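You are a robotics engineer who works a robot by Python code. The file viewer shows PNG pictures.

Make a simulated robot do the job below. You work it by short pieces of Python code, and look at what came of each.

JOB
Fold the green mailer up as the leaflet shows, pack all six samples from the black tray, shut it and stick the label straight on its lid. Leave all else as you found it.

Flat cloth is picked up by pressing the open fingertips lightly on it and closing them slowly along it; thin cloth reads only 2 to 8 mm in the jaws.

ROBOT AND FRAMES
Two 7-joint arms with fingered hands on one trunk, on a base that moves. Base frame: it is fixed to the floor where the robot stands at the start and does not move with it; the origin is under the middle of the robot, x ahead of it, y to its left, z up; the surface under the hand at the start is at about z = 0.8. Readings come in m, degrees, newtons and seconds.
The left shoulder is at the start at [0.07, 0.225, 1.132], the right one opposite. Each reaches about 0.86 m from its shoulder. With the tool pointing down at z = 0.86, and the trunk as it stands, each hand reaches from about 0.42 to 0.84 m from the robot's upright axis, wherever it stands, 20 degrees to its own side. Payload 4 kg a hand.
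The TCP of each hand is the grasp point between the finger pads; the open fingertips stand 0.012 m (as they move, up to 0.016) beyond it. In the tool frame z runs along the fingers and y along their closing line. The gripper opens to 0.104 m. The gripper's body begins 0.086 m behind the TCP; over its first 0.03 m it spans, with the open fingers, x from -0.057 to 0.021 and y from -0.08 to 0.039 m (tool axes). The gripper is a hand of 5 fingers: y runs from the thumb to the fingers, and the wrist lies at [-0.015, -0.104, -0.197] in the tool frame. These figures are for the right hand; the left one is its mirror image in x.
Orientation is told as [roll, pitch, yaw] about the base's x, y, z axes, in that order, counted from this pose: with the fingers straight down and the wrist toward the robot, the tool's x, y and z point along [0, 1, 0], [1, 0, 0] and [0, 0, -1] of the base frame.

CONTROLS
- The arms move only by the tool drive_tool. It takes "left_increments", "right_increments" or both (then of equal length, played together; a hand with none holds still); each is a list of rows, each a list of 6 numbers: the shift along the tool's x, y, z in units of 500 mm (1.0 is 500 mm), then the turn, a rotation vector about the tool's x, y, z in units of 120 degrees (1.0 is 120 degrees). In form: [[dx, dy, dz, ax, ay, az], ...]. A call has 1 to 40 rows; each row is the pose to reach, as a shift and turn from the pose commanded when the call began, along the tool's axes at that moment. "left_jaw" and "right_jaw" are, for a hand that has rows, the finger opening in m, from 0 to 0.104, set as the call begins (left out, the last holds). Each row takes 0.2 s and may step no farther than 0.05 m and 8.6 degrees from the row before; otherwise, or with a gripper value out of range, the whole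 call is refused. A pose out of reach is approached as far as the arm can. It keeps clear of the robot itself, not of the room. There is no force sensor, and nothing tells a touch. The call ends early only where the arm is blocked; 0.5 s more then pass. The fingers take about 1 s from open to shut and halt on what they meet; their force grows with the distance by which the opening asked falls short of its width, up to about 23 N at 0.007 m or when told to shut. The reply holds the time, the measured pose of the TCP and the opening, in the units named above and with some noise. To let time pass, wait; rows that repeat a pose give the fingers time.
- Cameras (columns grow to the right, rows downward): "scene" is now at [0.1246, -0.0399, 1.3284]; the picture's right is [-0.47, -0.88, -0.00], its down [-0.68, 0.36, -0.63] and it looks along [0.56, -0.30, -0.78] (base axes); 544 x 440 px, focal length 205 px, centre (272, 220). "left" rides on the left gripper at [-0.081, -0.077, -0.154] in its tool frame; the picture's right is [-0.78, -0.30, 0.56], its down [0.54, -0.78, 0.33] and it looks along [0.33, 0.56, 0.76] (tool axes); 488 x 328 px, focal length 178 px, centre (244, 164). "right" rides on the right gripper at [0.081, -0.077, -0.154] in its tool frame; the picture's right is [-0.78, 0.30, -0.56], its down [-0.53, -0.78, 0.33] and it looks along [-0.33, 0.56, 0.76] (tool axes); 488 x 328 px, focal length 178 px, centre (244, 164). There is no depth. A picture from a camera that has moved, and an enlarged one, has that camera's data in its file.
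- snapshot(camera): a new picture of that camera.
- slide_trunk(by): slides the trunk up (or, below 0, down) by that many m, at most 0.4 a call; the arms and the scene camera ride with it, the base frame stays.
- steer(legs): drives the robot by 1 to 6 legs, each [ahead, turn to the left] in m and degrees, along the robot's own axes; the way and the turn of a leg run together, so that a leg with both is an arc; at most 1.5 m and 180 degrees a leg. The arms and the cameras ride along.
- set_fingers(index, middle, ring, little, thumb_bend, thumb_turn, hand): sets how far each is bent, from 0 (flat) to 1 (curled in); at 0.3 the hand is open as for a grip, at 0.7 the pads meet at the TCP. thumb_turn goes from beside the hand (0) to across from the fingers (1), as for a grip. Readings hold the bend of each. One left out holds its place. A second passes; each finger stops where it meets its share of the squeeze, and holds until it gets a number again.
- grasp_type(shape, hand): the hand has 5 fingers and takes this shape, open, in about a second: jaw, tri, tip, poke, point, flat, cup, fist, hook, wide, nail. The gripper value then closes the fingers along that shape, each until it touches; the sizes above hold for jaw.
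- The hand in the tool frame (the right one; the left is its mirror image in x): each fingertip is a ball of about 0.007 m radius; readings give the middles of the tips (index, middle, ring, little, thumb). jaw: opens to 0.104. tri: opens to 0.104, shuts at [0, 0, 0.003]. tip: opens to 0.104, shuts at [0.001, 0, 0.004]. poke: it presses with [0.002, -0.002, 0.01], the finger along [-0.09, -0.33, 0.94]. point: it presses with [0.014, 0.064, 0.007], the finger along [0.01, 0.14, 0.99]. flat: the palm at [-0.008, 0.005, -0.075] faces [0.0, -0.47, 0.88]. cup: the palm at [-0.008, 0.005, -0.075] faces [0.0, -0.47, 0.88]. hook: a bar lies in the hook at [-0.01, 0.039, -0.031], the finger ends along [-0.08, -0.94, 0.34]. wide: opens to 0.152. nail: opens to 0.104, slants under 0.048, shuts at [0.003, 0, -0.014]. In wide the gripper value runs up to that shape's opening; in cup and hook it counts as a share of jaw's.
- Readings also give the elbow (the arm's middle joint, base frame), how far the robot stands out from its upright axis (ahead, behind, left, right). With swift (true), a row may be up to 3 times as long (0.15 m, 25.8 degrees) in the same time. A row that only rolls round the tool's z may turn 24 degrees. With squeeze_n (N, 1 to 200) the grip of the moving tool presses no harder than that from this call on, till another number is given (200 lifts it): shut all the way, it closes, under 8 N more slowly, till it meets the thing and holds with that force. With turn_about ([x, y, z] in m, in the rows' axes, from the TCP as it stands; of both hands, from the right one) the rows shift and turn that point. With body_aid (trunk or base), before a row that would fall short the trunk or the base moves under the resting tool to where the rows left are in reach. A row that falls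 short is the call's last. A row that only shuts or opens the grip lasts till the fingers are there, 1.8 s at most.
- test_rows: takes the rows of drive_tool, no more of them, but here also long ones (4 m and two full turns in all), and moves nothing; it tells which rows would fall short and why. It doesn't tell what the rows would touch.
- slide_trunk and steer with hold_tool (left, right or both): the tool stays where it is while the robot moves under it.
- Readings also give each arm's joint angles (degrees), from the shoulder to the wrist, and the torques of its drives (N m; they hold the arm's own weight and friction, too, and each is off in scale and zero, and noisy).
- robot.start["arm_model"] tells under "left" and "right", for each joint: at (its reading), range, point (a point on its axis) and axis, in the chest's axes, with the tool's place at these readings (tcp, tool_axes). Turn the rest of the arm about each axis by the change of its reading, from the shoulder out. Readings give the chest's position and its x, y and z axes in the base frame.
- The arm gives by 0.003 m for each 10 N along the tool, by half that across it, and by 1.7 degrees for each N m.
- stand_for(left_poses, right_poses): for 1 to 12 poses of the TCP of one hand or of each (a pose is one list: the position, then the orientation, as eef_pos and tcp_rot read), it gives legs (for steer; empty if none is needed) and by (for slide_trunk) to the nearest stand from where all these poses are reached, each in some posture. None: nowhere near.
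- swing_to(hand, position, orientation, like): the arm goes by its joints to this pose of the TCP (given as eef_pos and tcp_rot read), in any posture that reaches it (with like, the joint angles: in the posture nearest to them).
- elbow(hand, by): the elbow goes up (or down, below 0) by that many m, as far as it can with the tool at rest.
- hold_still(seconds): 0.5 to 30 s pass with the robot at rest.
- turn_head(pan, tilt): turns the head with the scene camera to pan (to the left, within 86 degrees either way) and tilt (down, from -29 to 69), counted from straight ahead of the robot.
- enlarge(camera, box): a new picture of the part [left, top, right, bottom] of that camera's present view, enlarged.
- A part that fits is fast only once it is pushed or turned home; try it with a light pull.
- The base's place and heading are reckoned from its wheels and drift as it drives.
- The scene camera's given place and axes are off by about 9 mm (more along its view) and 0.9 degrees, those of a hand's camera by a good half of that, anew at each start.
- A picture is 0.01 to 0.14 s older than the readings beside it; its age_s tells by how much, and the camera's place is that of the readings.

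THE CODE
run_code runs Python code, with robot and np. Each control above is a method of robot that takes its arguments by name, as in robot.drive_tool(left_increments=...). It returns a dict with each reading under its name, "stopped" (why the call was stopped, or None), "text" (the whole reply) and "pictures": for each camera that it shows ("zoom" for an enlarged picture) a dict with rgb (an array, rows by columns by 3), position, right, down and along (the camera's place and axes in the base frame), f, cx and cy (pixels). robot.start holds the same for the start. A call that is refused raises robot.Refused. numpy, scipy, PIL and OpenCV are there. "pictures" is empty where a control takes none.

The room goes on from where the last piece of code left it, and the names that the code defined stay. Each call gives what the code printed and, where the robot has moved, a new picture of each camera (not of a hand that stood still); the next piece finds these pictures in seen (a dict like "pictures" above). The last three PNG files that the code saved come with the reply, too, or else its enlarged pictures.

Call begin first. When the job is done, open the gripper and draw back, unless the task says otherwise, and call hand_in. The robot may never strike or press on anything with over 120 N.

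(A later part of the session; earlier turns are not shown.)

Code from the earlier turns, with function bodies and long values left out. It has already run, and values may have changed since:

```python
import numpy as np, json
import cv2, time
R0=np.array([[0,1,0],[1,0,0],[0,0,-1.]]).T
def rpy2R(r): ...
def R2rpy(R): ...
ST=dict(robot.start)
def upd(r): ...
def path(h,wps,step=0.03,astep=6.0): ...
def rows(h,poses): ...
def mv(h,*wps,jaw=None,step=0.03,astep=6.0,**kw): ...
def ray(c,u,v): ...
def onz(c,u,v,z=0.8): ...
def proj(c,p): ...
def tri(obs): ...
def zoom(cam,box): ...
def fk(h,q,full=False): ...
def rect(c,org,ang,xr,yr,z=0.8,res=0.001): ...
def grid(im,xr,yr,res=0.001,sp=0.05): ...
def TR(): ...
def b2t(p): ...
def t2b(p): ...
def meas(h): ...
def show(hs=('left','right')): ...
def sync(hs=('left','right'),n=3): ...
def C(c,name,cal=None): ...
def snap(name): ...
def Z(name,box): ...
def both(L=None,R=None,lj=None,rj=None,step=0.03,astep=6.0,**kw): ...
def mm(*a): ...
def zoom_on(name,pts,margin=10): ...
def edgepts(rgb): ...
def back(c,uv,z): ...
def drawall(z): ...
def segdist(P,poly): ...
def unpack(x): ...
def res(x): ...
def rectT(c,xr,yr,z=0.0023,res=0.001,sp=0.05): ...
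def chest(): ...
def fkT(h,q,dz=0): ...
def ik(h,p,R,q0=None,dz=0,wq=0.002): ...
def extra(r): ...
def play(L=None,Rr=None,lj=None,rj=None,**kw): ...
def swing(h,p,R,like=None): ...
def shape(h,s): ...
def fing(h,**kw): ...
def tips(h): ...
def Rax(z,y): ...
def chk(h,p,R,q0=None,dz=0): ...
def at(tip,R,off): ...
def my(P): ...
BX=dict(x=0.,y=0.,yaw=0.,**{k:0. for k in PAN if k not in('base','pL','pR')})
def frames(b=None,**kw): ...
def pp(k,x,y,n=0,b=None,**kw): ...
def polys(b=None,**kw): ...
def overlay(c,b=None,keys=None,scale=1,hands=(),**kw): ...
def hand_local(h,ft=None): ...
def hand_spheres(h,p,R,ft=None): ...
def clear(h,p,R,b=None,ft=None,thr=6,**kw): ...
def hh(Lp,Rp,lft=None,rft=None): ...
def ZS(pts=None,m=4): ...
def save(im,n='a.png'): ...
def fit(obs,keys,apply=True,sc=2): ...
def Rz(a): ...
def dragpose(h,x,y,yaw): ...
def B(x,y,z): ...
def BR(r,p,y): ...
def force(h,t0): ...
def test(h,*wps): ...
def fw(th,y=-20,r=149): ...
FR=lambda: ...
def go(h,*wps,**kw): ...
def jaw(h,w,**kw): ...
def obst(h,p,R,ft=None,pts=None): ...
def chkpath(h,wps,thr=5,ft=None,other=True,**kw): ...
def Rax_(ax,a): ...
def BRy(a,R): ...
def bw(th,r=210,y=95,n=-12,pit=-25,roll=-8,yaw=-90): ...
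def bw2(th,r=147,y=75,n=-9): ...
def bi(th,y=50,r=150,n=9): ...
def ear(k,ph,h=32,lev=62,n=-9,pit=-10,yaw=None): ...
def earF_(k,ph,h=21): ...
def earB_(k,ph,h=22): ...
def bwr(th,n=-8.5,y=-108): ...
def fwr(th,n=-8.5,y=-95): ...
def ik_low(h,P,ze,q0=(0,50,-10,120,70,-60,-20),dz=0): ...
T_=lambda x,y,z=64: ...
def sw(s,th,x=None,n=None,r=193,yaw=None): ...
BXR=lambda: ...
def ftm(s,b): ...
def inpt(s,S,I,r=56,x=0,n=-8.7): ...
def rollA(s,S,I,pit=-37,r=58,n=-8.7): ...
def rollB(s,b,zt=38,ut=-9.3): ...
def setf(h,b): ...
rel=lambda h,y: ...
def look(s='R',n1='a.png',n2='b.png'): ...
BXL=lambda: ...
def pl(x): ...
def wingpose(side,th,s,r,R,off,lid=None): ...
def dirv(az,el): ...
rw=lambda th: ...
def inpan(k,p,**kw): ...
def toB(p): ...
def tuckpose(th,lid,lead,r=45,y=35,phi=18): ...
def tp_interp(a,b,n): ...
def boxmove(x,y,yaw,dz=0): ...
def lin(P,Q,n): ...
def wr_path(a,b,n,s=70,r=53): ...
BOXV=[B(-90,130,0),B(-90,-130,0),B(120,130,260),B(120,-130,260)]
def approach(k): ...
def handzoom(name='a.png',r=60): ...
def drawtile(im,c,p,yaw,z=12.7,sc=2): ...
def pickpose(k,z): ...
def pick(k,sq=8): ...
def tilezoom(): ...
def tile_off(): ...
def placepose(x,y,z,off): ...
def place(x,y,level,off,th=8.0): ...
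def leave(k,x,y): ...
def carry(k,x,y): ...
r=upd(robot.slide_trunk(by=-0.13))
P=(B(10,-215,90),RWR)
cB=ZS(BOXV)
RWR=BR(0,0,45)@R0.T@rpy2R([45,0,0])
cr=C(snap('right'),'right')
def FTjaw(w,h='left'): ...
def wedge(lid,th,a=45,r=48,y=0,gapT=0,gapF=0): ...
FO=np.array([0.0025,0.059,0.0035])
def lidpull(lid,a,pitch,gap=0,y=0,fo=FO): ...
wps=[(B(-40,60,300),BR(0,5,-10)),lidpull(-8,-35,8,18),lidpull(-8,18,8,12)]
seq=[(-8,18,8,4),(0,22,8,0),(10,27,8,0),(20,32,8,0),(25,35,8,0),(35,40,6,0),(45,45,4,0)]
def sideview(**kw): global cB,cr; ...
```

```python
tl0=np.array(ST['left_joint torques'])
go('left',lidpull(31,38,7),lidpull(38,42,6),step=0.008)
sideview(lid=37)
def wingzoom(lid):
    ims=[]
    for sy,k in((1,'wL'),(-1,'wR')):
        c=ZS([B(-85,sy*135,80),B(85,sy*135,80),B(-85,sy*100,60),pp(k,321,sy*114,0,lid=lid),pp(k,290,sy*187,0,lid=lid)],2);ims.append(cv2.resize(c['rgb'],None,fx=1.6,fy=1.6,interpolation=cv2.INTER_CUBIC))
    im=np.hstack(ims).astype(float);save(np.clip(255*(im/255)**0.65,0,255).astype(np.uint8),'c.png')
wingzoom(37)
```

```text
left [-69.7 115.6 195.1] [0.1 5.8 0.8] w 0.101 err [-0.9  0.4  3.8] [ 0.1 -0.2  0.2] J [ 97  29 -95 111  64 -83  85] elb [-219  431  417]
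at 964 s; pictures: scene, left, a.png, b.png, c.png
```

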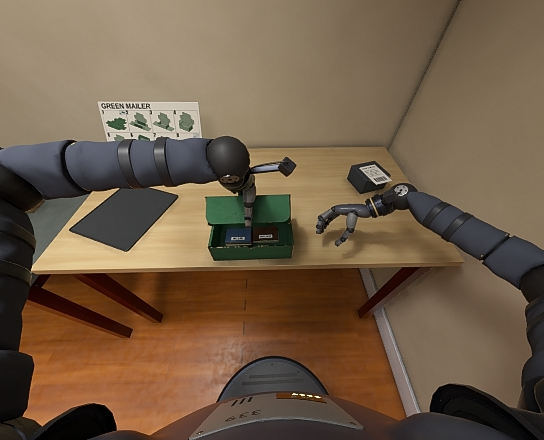

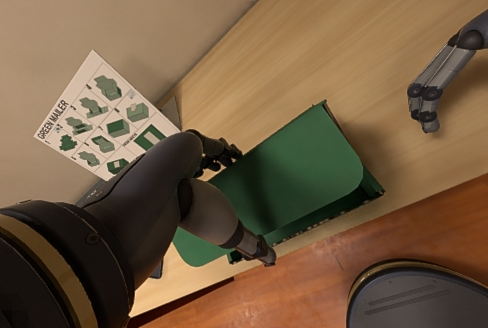

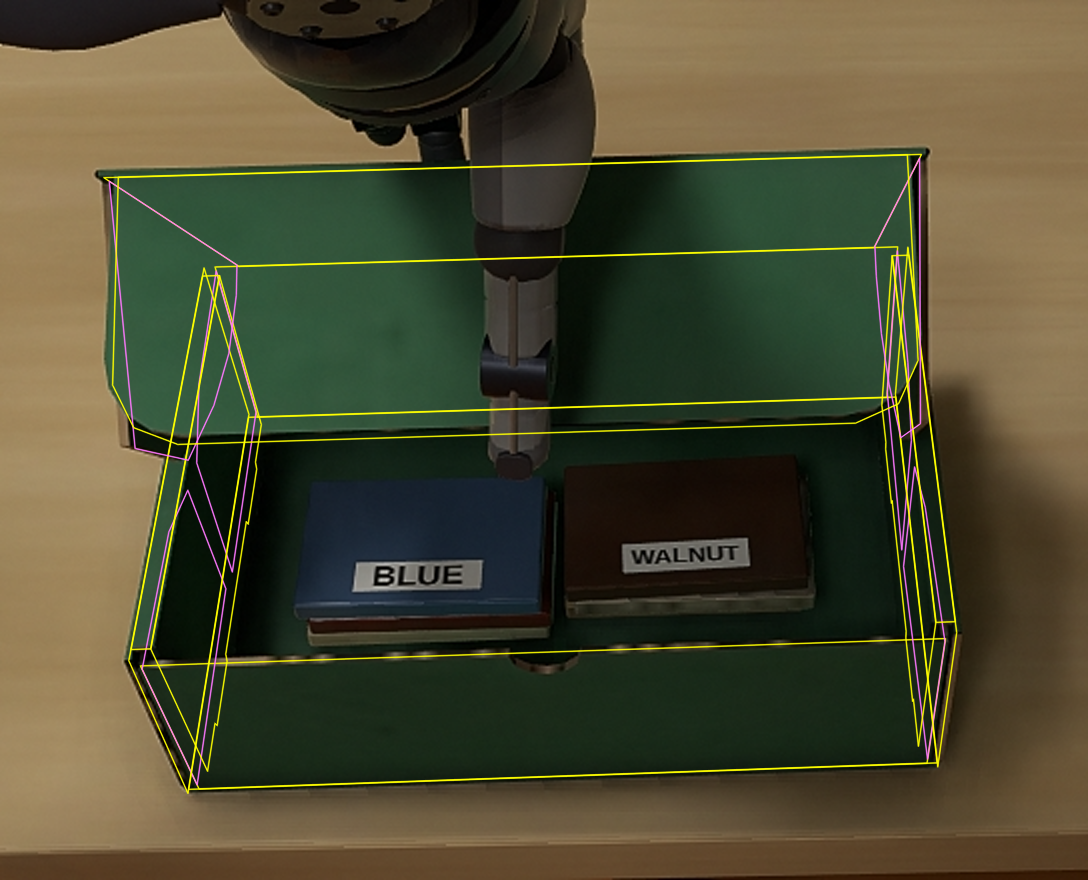

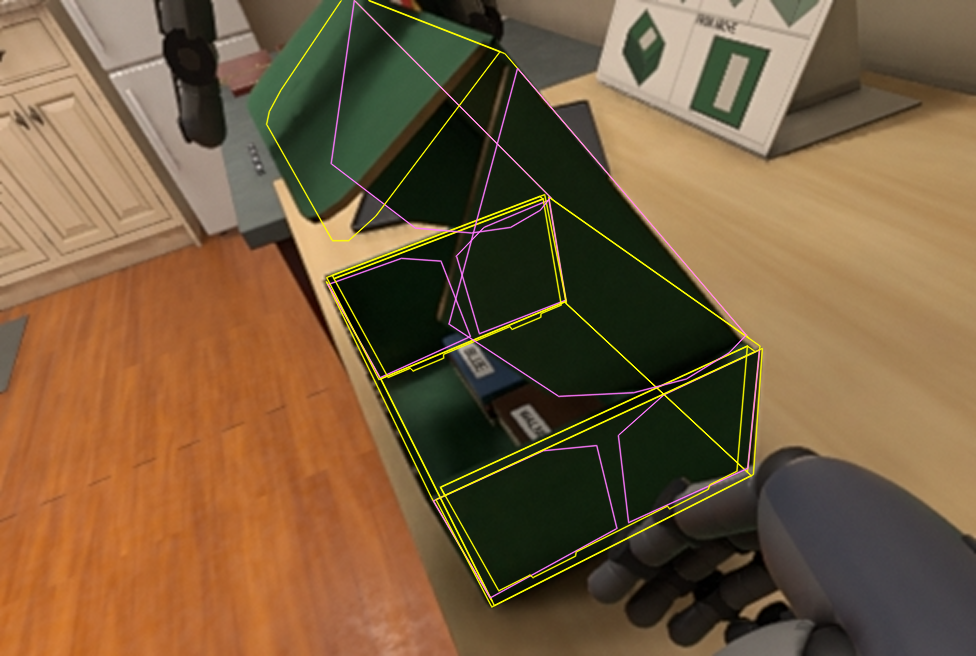

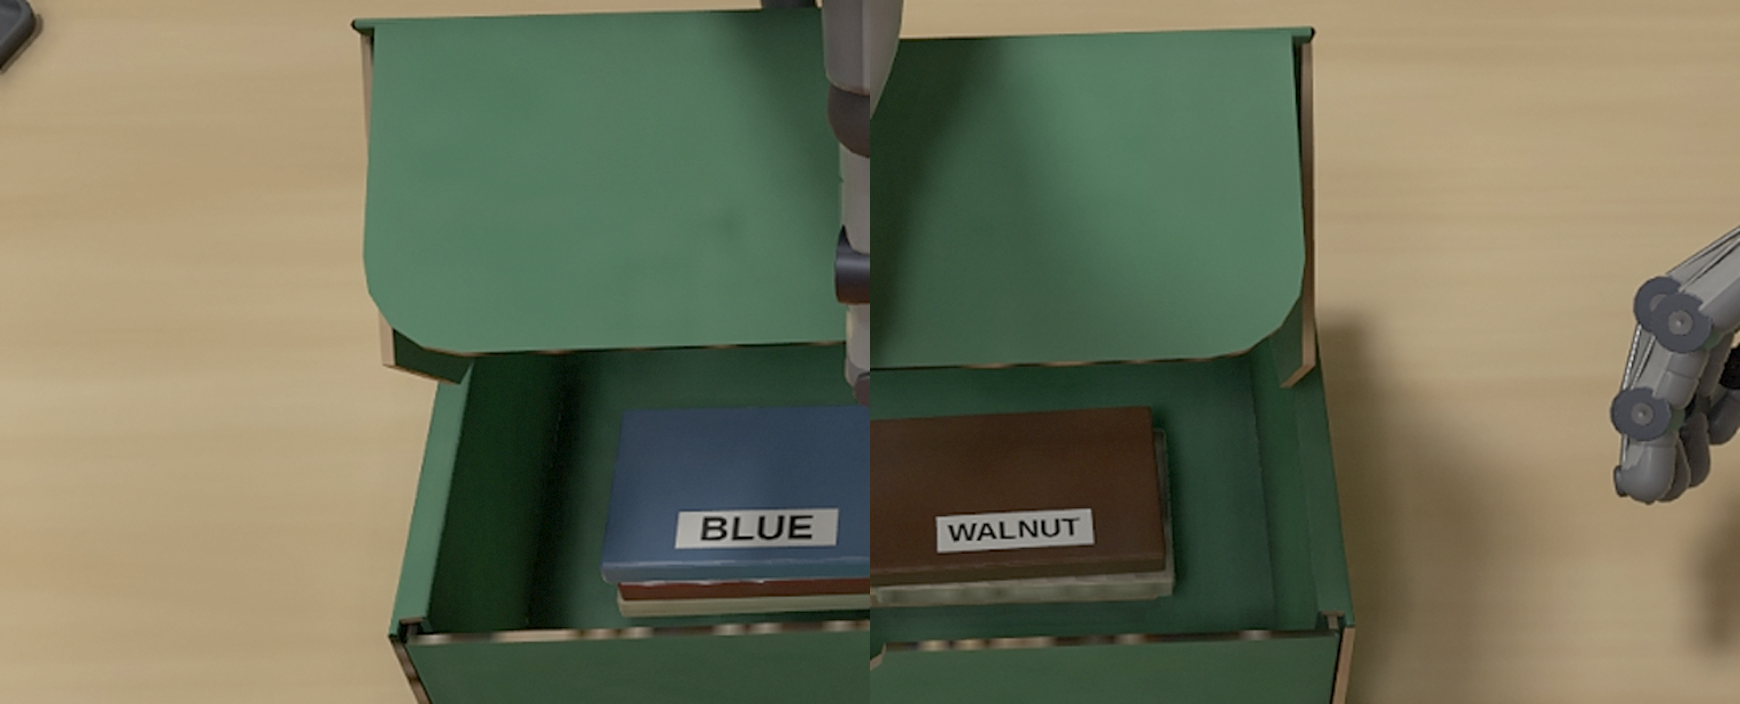

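```python
upd(robot.hold_still(seconds=0.5));show(('left',));print(force('left',tl0).round(1))
def gam(im,g=0.55): return np.clip(255*(im.astype(float)/255)**g,0,255).astype(np.uint8)
c1=C(zoom_on('right',[B(-30,125,70),B(85,125,70),B(-30,125,130),B(85,125,130)],2),'right');save(gam(cv2.resize(c1['rgb'],None,fx=2,fy=2,interpolation=cv2.INTER_CUBIC)),'a.png')
c2=C(zoom_on('right',[B(-30,-125,70),B(85,-125,70),B(-30,-115,110),B(85,-115,110)],2),'right');save(gam(cv2.resize(c2['rgb'],None,fx=2,fy=2,interpolation=cv2.INTER_CUBIC)),'b.png')
c3=C(zoom_on('scene',[B(-30,135,70),B(30,135,70),B(-30,100,130),B(30,100,70)],1),'scene');c4=C(zoom_on('scene',[B(-30,-135,70),B(30,-135,70),B(-30,-100,130),B(30,-100,70)],1),'scene')
save(gam(cv2.resize(np.hstack([c3['rgb'],c4['rgb']]),None,fx=1.5,fy=1.5,interpolation=cv2.INTER_CUBIC),0.7),'c.png')
```

```text
left [-69.6 115.5 194.9] [0.1 6.  0.5] w 0.1007 err [-0.8  0.4  3.6] [ 0.1  0.  -0.1] J [ 97  29 -95 111  64 -83  85] elb [-219  431  417]
[-1.2  1.9  1.5]
at 965 s; pictures: scene, a.png, b.png, c.png
```

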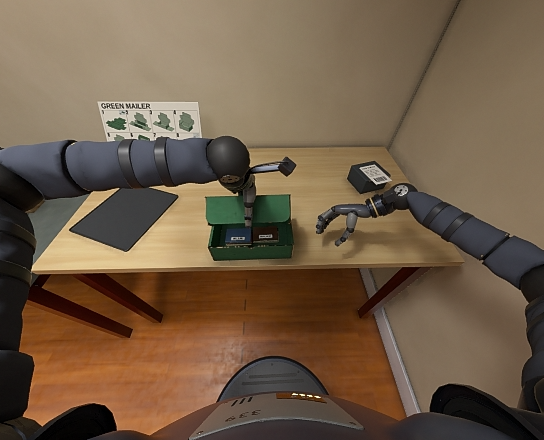

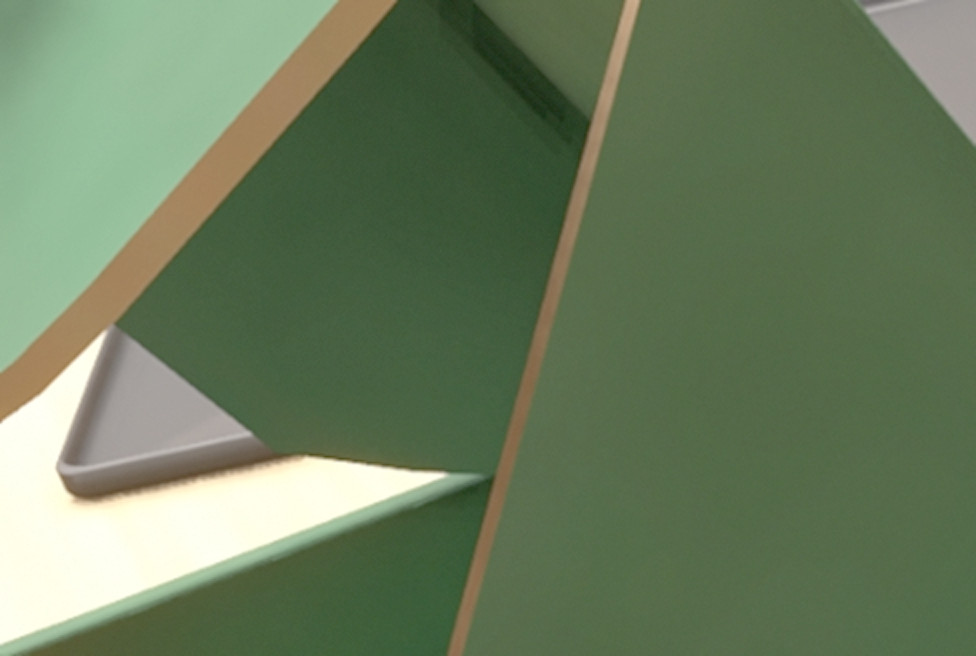

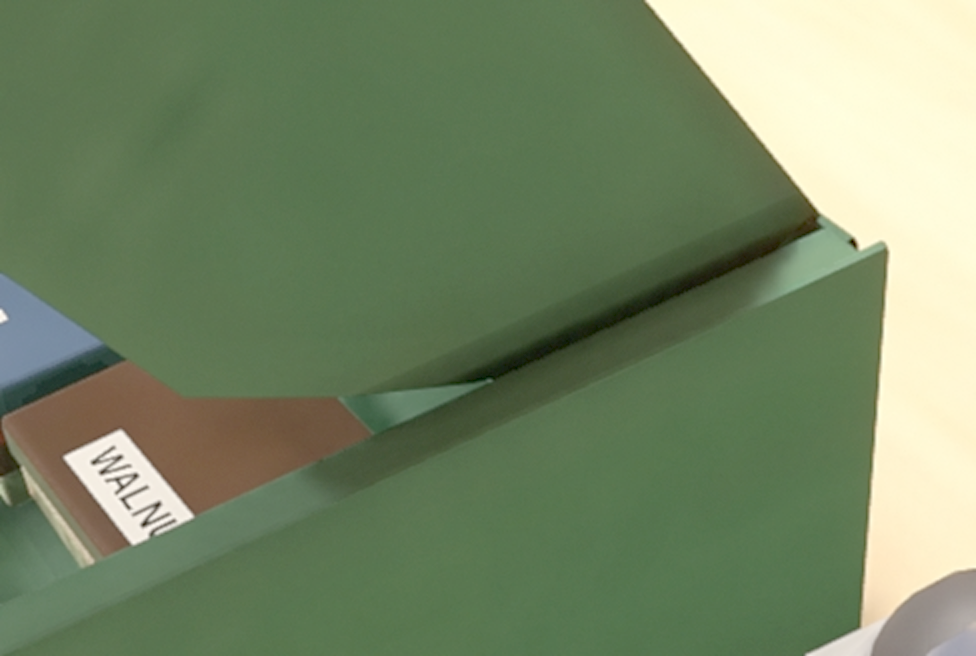

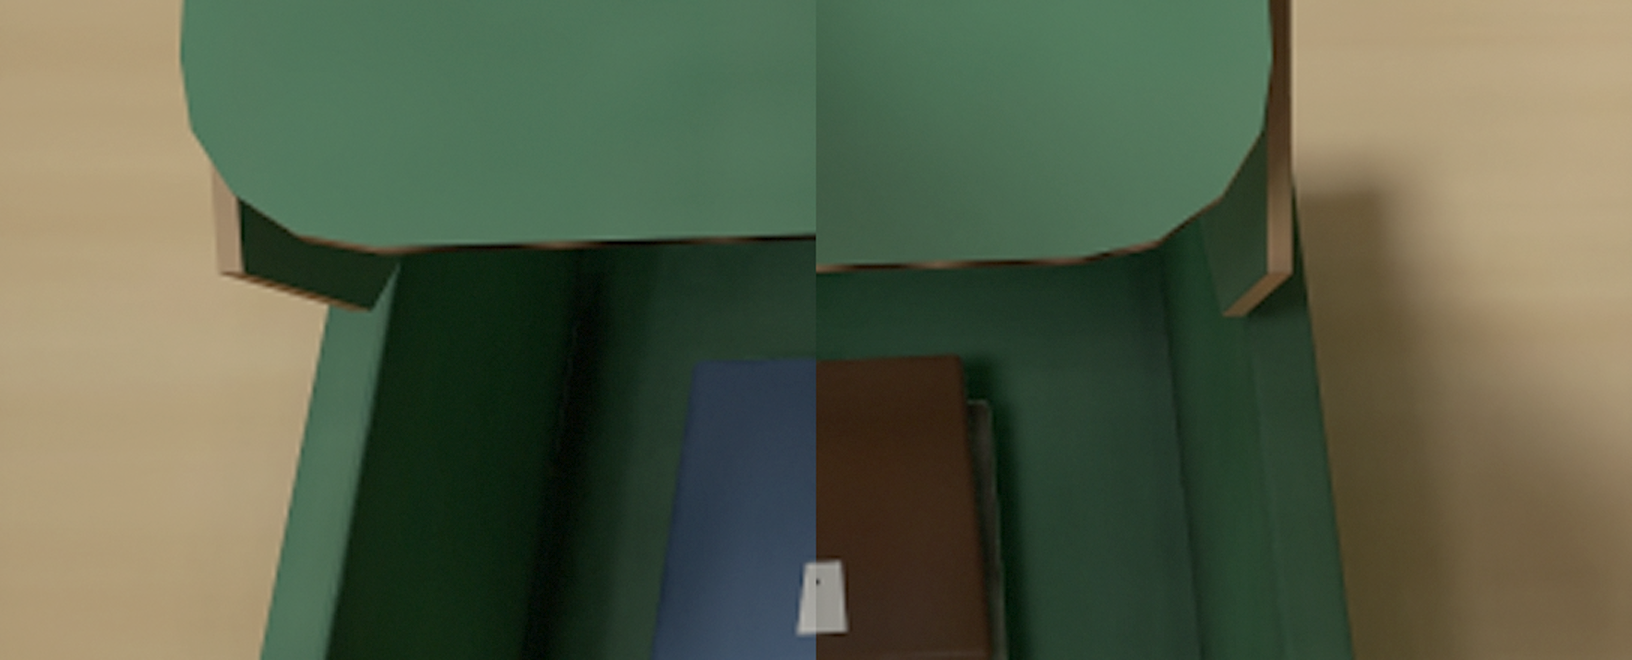

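```python
BX['T']=79
for s in ((43,44,5),(48,45,3)):
    go('left',lidpull(*s),step=0.006);print(force('left',tl0).round(1))
sideview(lid=46)
c3=C(zoom_on('scene',[B(-60,135,70),B(10,135,70),B(-60,100,130),B(10,100,70)],1),'scene');c4=C(zoom_on('scene',[B(-60,-135,70),B(10,-135,70),B(-60,-100,130),B(10,-100,70)],1),'scene')
save(gam(cv2.resize(np.hstack([c3['rgb'],c4['rgb']]),None,fx=1.5,fy=1.5,interpolation=cv2.INTER_CUBIC),0.7),'c.png')
```

```text
left [-75.7 113.2 187.9] [0.1 5.  0.6] w 0.1014 err [ 0.4 -1.9  4.9] [0.1 0.  0. ] J [ 98  29 -97 113  63 -82  87] elb [-222  429  418]
[0.5 1.1 1.5]
left [-83.3 111.8 176.8] [0.  3.2 0.8] w 0.1007 err [ 0.1 -3.2  3. ] [-0.   0.2  0.2] J [ 97  29 -98 116  60 -82  91] elb [-220  433  412]
[-0.7  2.   1.8]
at 967 s; pictures: scene, left, a.png, b.png, c.png
```

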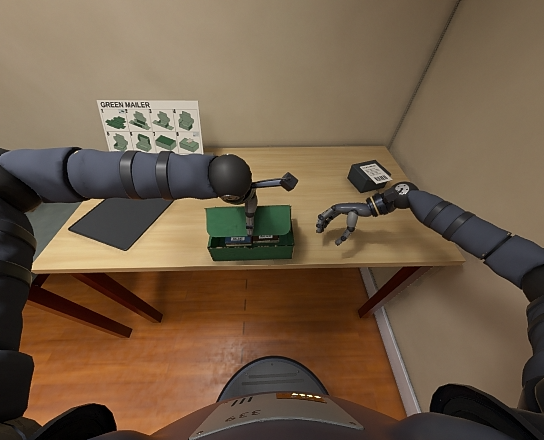

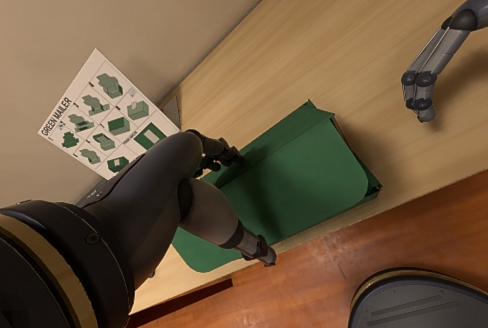

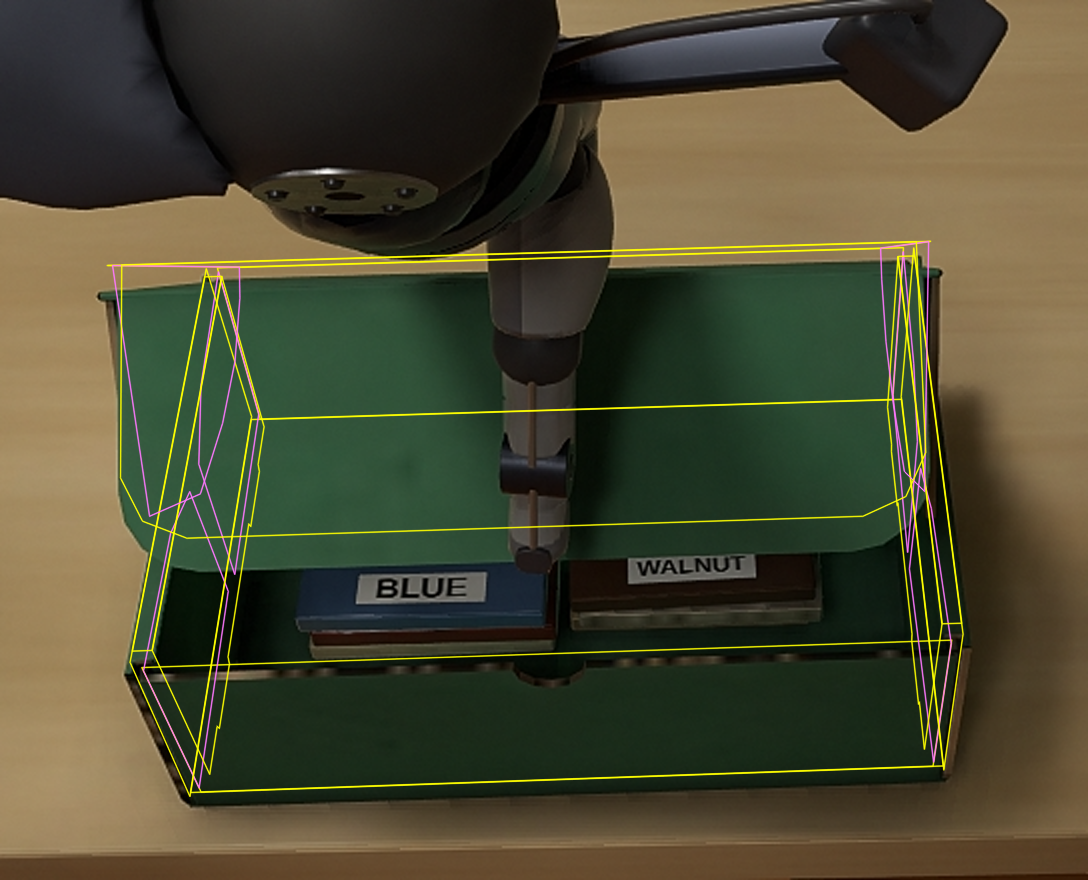

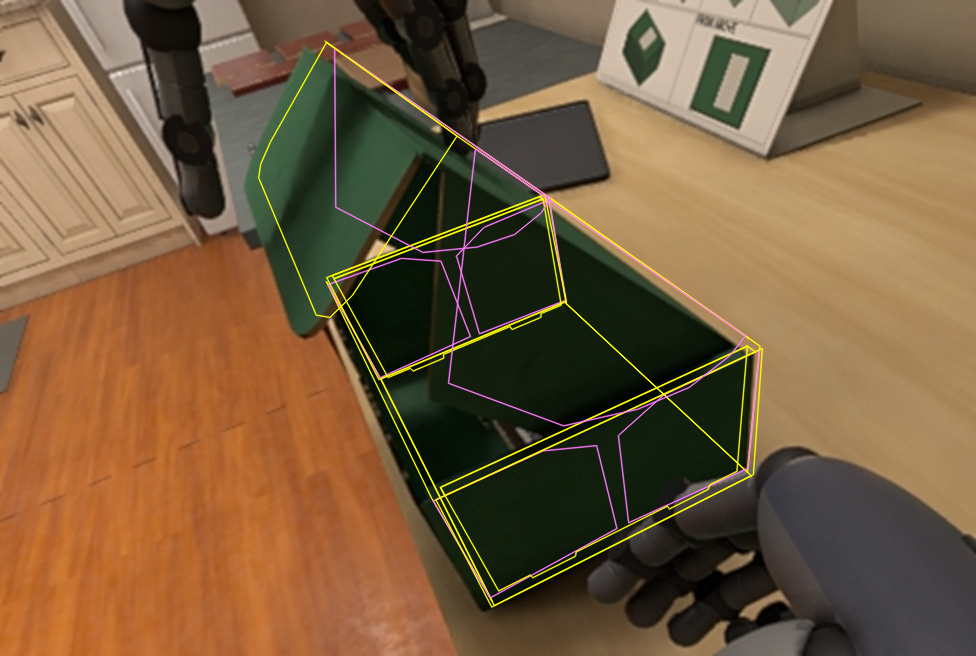

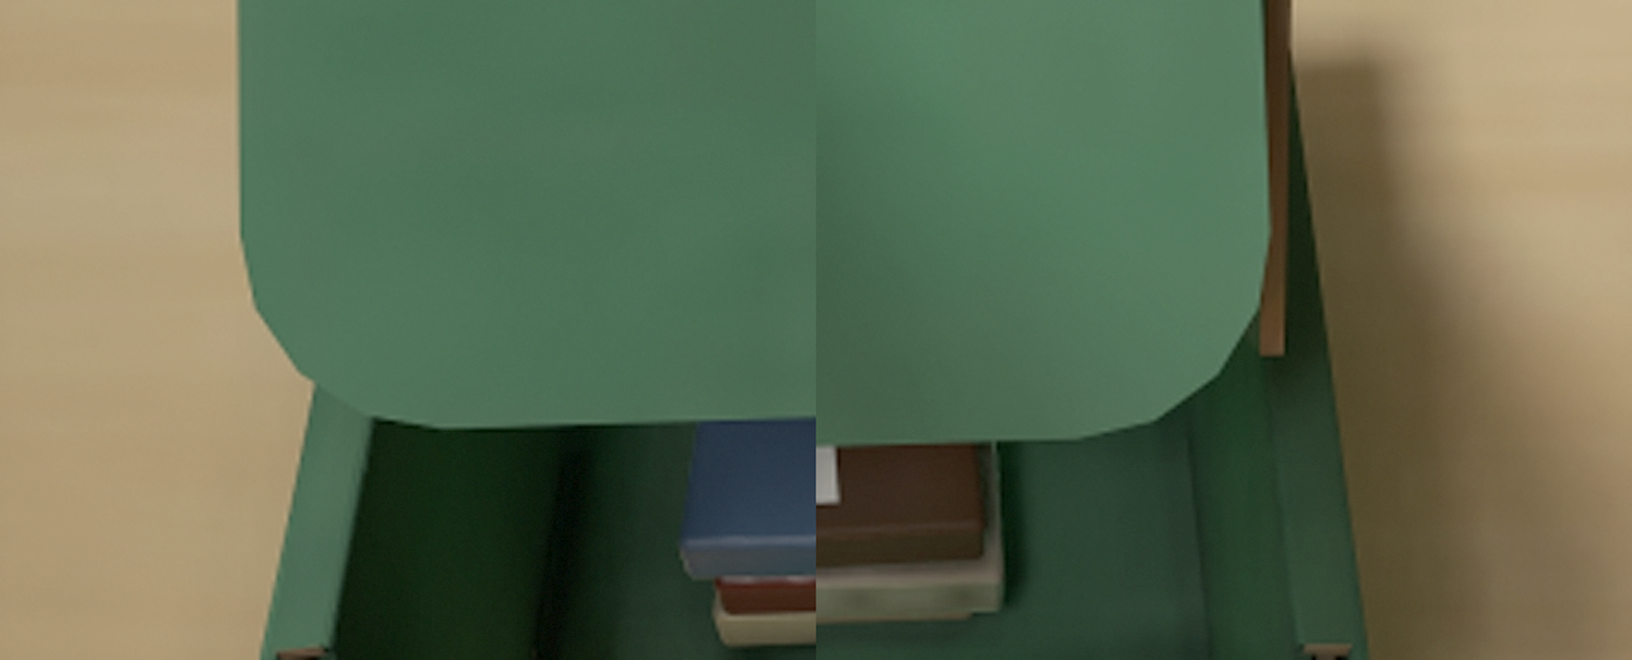

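```python
BX['lid']=47
fit([(cB,'F',-162,0,552,662),(cB,'base',-82,126,190,805),(cB,'base',-82,-126,948,779),(cB,'SL',-82.5,208,125,673),(cB,'SR',-82.5,-208,969,645),(cB,'lid',321,117,97,297),(cB,'lid',321,-117,942,274),(cr,'base',-82,-126,483,610),(cr,'lid',321,-117,432,158),(cB,'T',397,92,200,573),(cB,'T',397,-92,865,549),(cr,'T',392,-104,306,337)],['x','y','yaw','lid','T'])
print([inpan('lid',t).tolist() for t in tips('left')[:2]],inpan('T',tips('left')[4]))
save(overlay(cr,scale=2),'b.png')
```

```text
{'x': -37.3, 'y': 117.1, 'yaw': 0.4, 'lid': 47.6, 'T': 76.8} res [-2.0, 3.0, -1.0, 1.0, -0.0, 2.0, 8.0, 3.0, -5.0, 4.0, 0.0, 1.0, 5.0, 1.0, -0.0, 1.0, 9.0, 9.0, -12.0, -4.0, 2.0, -1.0, 6.0, -1.0]
[[279.9, -9.3, -7.1], [274.1, 6.5, -12.5]] [392.6  -5.7 -27.8]
at 967 s; pictures: b.png
```

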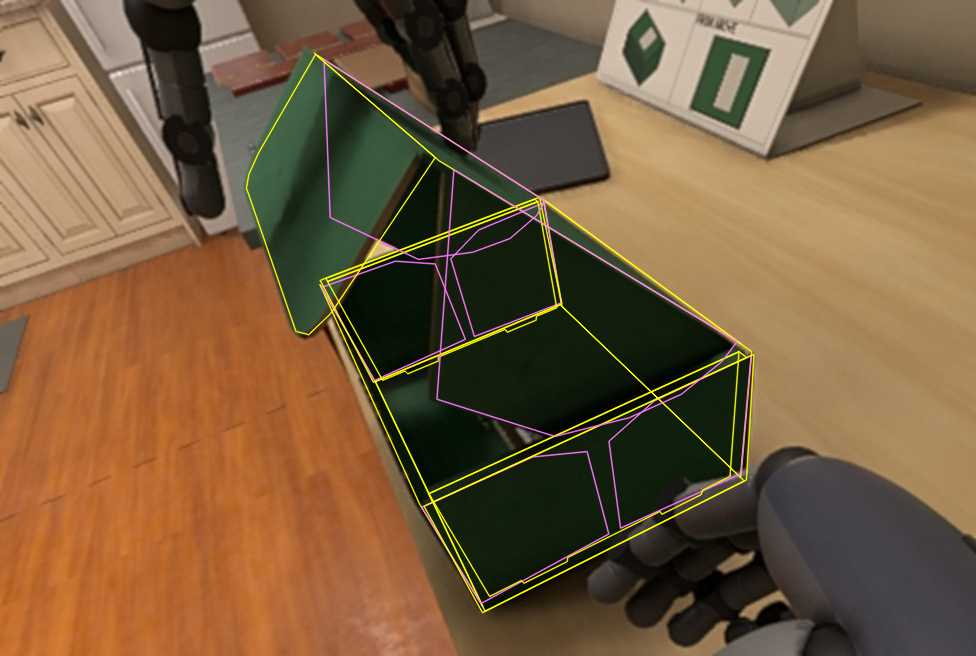

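```python
sync(('left',),2)
def wmove(lid,th,**kw):
    p,R,w=wedge(lid,th,r=50,y=-2,**kw);go('left',(p,R),jaw=w,step=0.006,astep=3);return w
wmove(47.5,77,gapT=14);wmove(47.5,77,gapT=3)
for th in (86,95,104,113):
    w=wmove(47.5,th);print(th,round(w,4),force('left',tl0).round(1))
sideview(lid=47.5,T=112)
```

```text
left [-75.3 114.6 179.9] [ 0.1 10.8  0.2] w 0.0843 err [-1.  -0.3 -0.2] [ 0.1 -0.  -0.2] J [ 97  28 -96 109  69 -82  82] elb [-223  427  417]
left [-72.6 115.2 174.7] [0.1 5.4 0.1] w 0.071 err [-0.8  0.3 -0.8] [ 0.1 -0.1 -0.3] J [ 97  29 -97 113  62 -81  86] elb [-221  433  408]
left [-71.4 115.4 171.3] [-0.2 -0.9  0.4] w 0.0621 err [-1.9  0.5  0.5] [-0.2  0.   0. ] J [ 96  30 -99 116  54 -81  92] elb [-222  439  408]
86 0.0662 [0.4 0.3 0.3]
left [-69.  116.  169.3] [-0.1 -5.7  0.4] w 0.0632 err [-1.7  1.1  1.8] [-0.1  0.1  0. ] J [  95   30 -101  119   47  -82   95] elb [-220  434  404]
95 0.0619 [-0.6  0.7  1.2]
left [-65.4 114.6 167. ] [ -0.1 -10.6   0.3] w 0.0572 err [-0.6 -0.3  2.3] [-0.1  0.1 -0.1] J [  94   30 -102  121   40  -83   99] elb [-220  433  401]
104 0.057 [-1.2  0.4  1. ]
left [-64.8 116.8 161.2] [ -0.1 -15.4   0.3] w 0.0533 err [-2.9  1.9 -1.2] [-0.1  0.2 -0.1] J [  93   30 -105  123   32  -85  102] elb [-220  436  393]
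113 0.0517 [ 0.8 -1.6 -3.3]
at 974 s; pictures: scene, left, a.png, b.png
```

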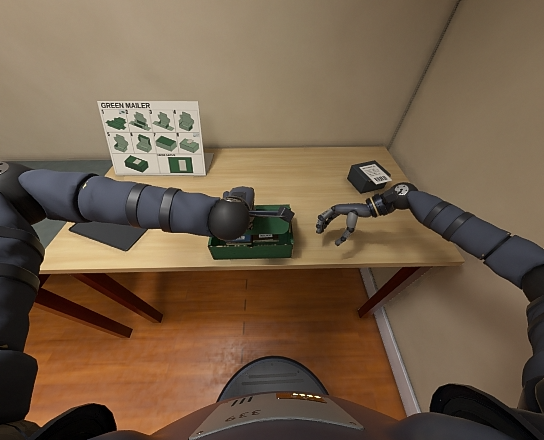

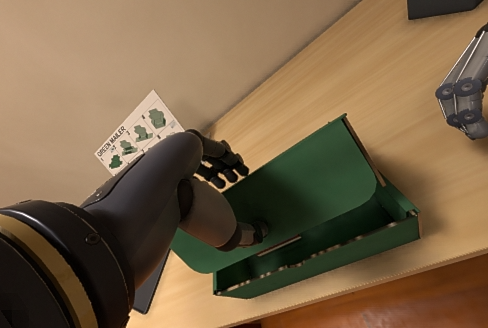

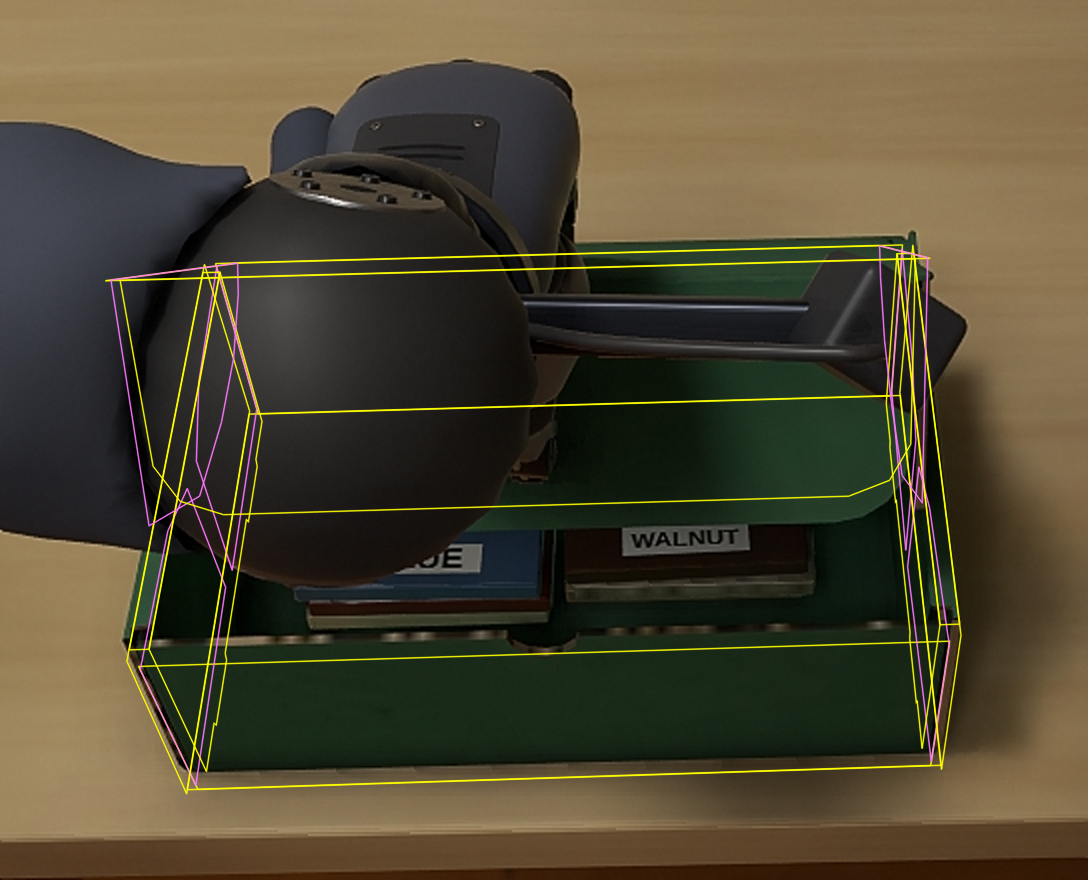

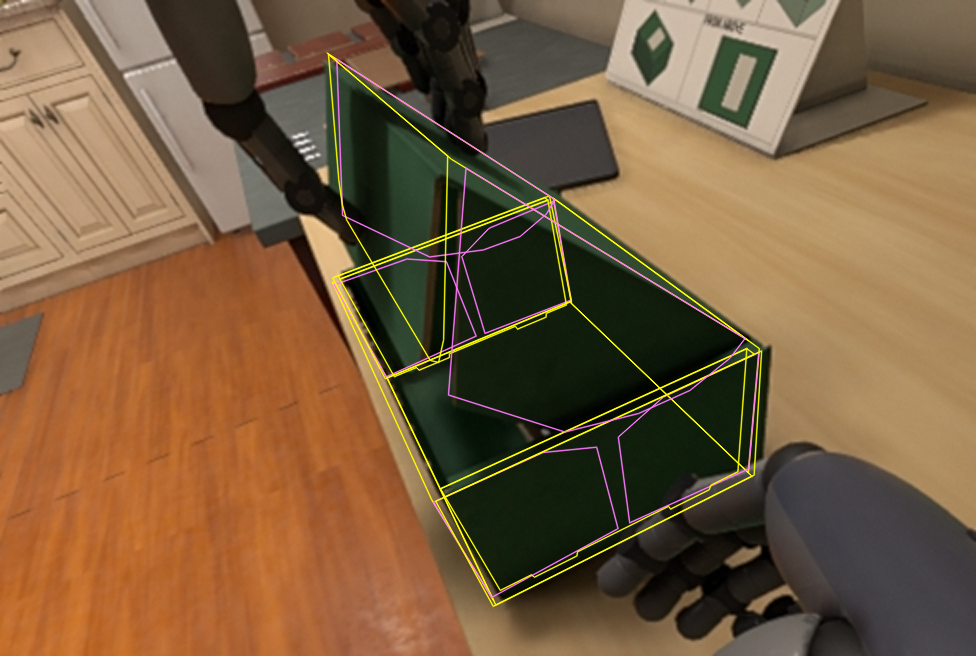

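```python
BX.update(T=106,lid=50)
cl=C(snap('left'),'left')
fit([(cB,'F',-162,0,542,632),(cB,'base',-82,126,181,772),(cB,'base',-82,-126,944,752),(cB,'SL',-82.5,208,123,640),(cB,'SR',-82.5,-208,963,612),(cB,'lid',321,-117,934,276),(cr,'SR',82.5,-208,771,346),(cr,'lid',321,-117,447,173),(cB,'T',397,-92,848,521),(cr,'T',392,-104,428,372)],['x','y','yaw','lid','T'])
print([inpan('lid',t).tolist() for t in tips('left')[:2]],inpan('T',tips('left')[4]))
tip=toB(pp('T',397,0,-1.2));hg=toB(pp('lid',162,0,0));print('tip',tip,'radius',np.linalg.norm(tip-hg).round(1),'wall',np.linalg.norm(toB(pp('F',-162,0,1.2))-hg).round(1))
save(overlay(cr,scale=2),'b.png');save(overlay(cl,scale=2),'a.png')
```

```text
{'x': -31.4, 'y': 117.7, 'yaw': 0.0, 'lid': 50.0, 'T': 102.9} res [1.0, 2.0, 5.0, 1.0, -7.0, 1.0, 7.0, 2.0, -11.0, 9.0, 2.0, -2.0, -2.0, -0.0, 12.0, 10.0, -2.0, -3.0, -2.0, -0.0]
[[280.3, -7.2, -6.2], [280.7, 9.6, -6.8]] [372.1  -1.2 -10.1]
tip [-72.3   0.  122.7] radius 161.3 wall 166.4
at 974 s; pictures: b.png, a.png
```

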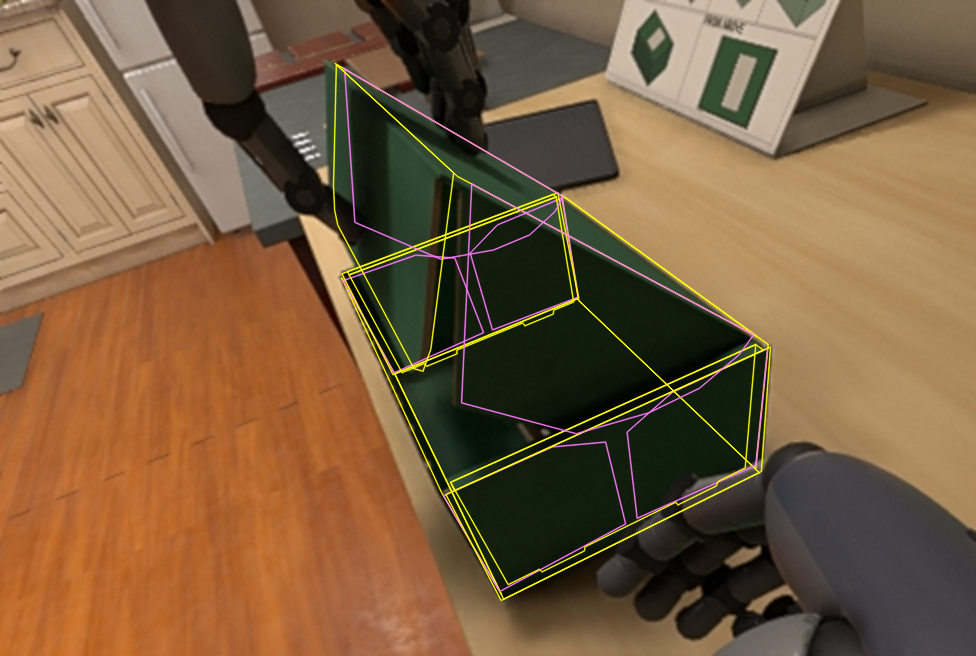

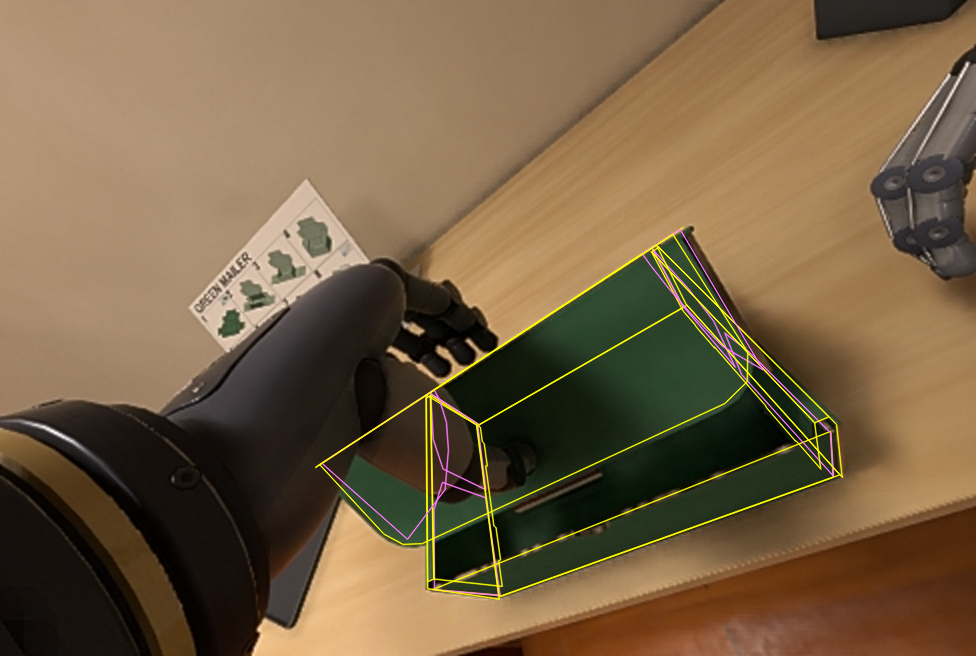

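```python
def wmove(lid,th,r=50,a=45,**kw):
    p,R,w=wedge(lid,th,r=r,a=a,y=-2,**kw);go('left',(p,R),jaw=w,step=0.005,astep=3);return w
for th,r,a in ((96,58,48),(96,65,50),(104,65,50),(111,65,49),(118,65,48)):
    w=wmove(50.5,th,r,a);print(th,round(w,4),force('left',tl0).round(1))
sideview(lid=50.5,T=115)
cl=C(snap('left'),'left');save(overlay(cl,scale=2,lid=50.5,T=115),'a.png')
```

```text
left [-66.5 115.7 156.9] [ -0.  -11.8  -0.2] w 0.0692 err [0.4 0.  0. ] [-0.  -0.2 -0.2] J [  94   30 -104  122   38  -83  100] elb [-222  435  398]
96 0.0689 [-0.4  2.3  2.7]
left [-68.8 118.  154.2] [ -0.2 -13.8  -0.3] w 0.0747 err [-0.5  2.3  0.9] [-0.2 -0.2 -0.3] J [  94   30 -105  123   34  -84  102] elb [-222  434  393]
96 0.0753 [-0.6  0.1  0.7]
left [-65.6 116.8 150.9] [ -0.2 -18.4  -0.1] w 0.0698 err [-0.6  1.1  0.5] [-0.2  0.1 -0.2] J [  92   29 -107  124   27  -86  105] elb [-221  433  381]
104 0.0701 [-0.4  0.3  1.2]
left [-63.8 115.6 149.7] [ -0.2 -23.4  -0.1] w 0.0645 err [-1.6 -0.1  1.2] [-0.2  0.2 -0.2] J [  91   29 -109  125   20  -88  107] elb [-221  429  376]
111 0.0647 [0.3 1.2 1. ]
left [-61.6 117.  147.1] [ -0.  -28.8  -0.1] w 0.057 err [-2.4  1.3  0. ] [ 0.   0.1 -0.1] J [  90   28 -112  126   12  -91  110] elb [-213  421  370]
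118 0.0592 [ 2.9 -1.5 -0.4]
at 979 s; pictures: scene, left, b.png, a.png
```

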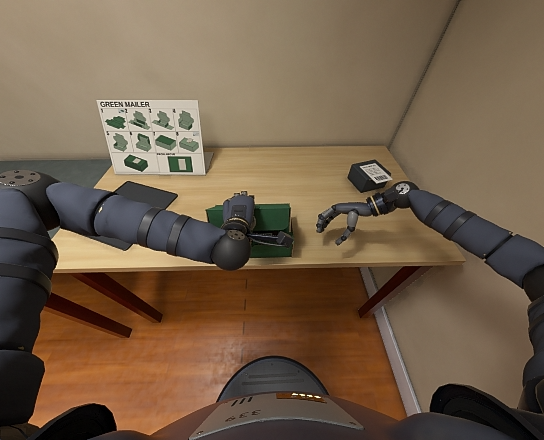

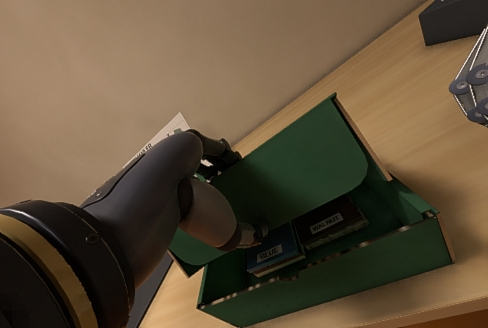

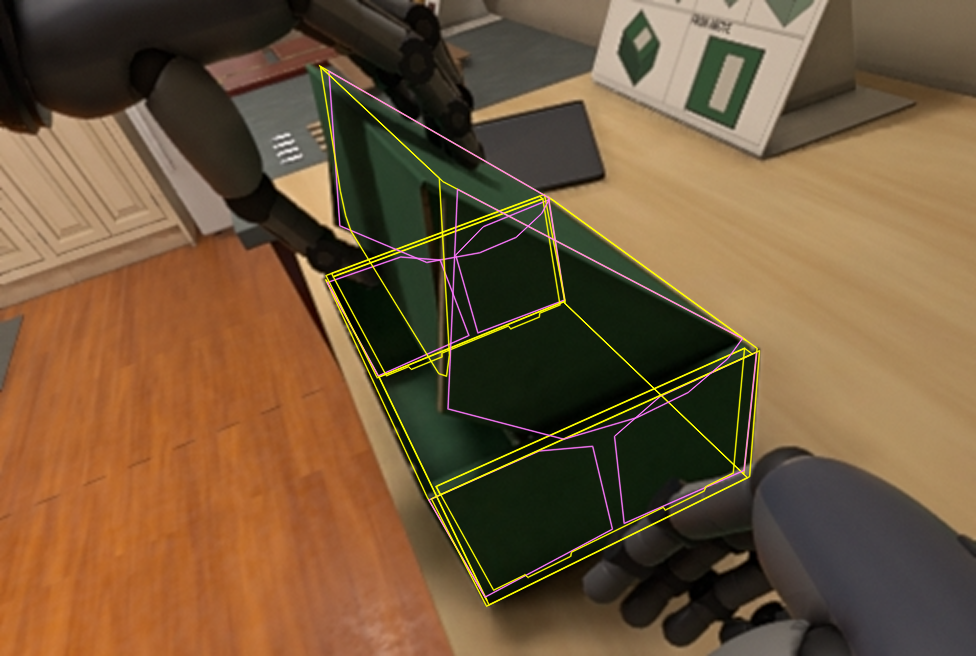

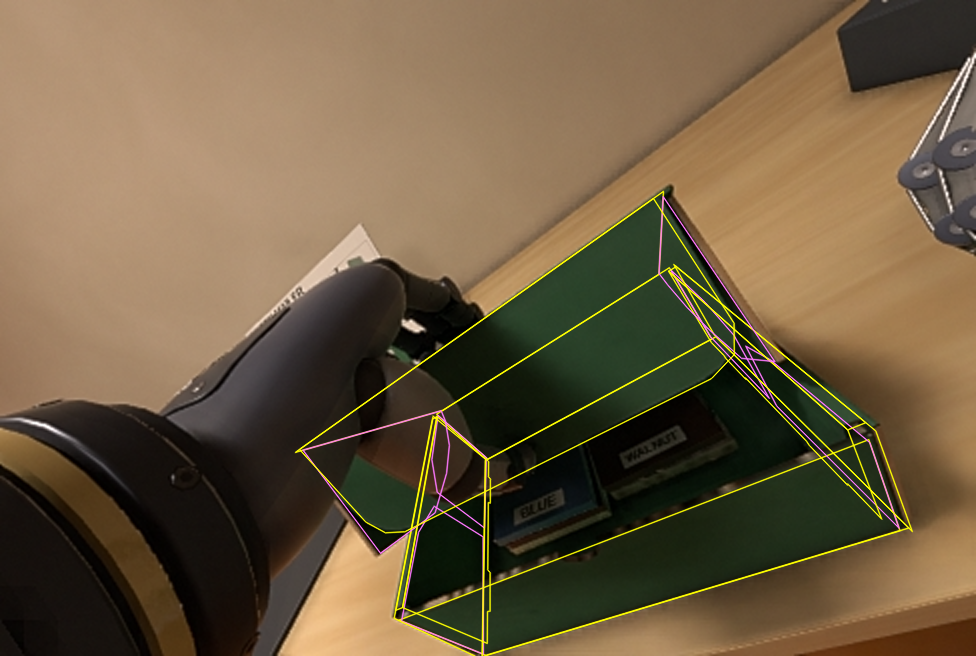

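```python
w=wmove(51,113,58,47);w=wmove(51,113,50,45)
go('left',*[wedge(l,113,r=50,a=45,y=-2)[:2] for l in (54,57,60.5)],step=0.005,astep=2)
print(force('left',tl0).round(1))
sideview(lid=60.5,T=110)
cl=C(snap('left'),'left');save(overlay(cl,scale=2,lid=60.5,T=110),'a.png')
save(gam(cv2.resize(cr['rgb'],None,fx=2,fy=2),0.6),'c.png')
```

```text
left [-64.  116.5 149.7] [ -0.2 -23.   -0.1] w 0.0581 err [-2.6  0.8 -1.4] [-0.2 -0.2 -0.2] J [  91   29 -109  125   21  -88  107] elb [-217  430  379]
left [-61.6 115.7 156.1] [ -0.1 -19.   -0.1] w 0.0516 err [-0.9 -0.   0.5] [-0.1  0.1 -0.1] J [  92   29 -108  124   26  -86  105] elb [-219  428  391]
left [-72.1 116.1 135.3] [ -0.3 -28.5  -0.1] w 0.0529 err [-0.9  0.4 -0.6] [-0.3  0.1 -0.2] J [  87   27 -113  127   10  -93  112] elb [-212  424  363]
[ 3.7 -0.1  0.8]
at 983 s; pictures: scene, left, b.png, a.png, c.png
```

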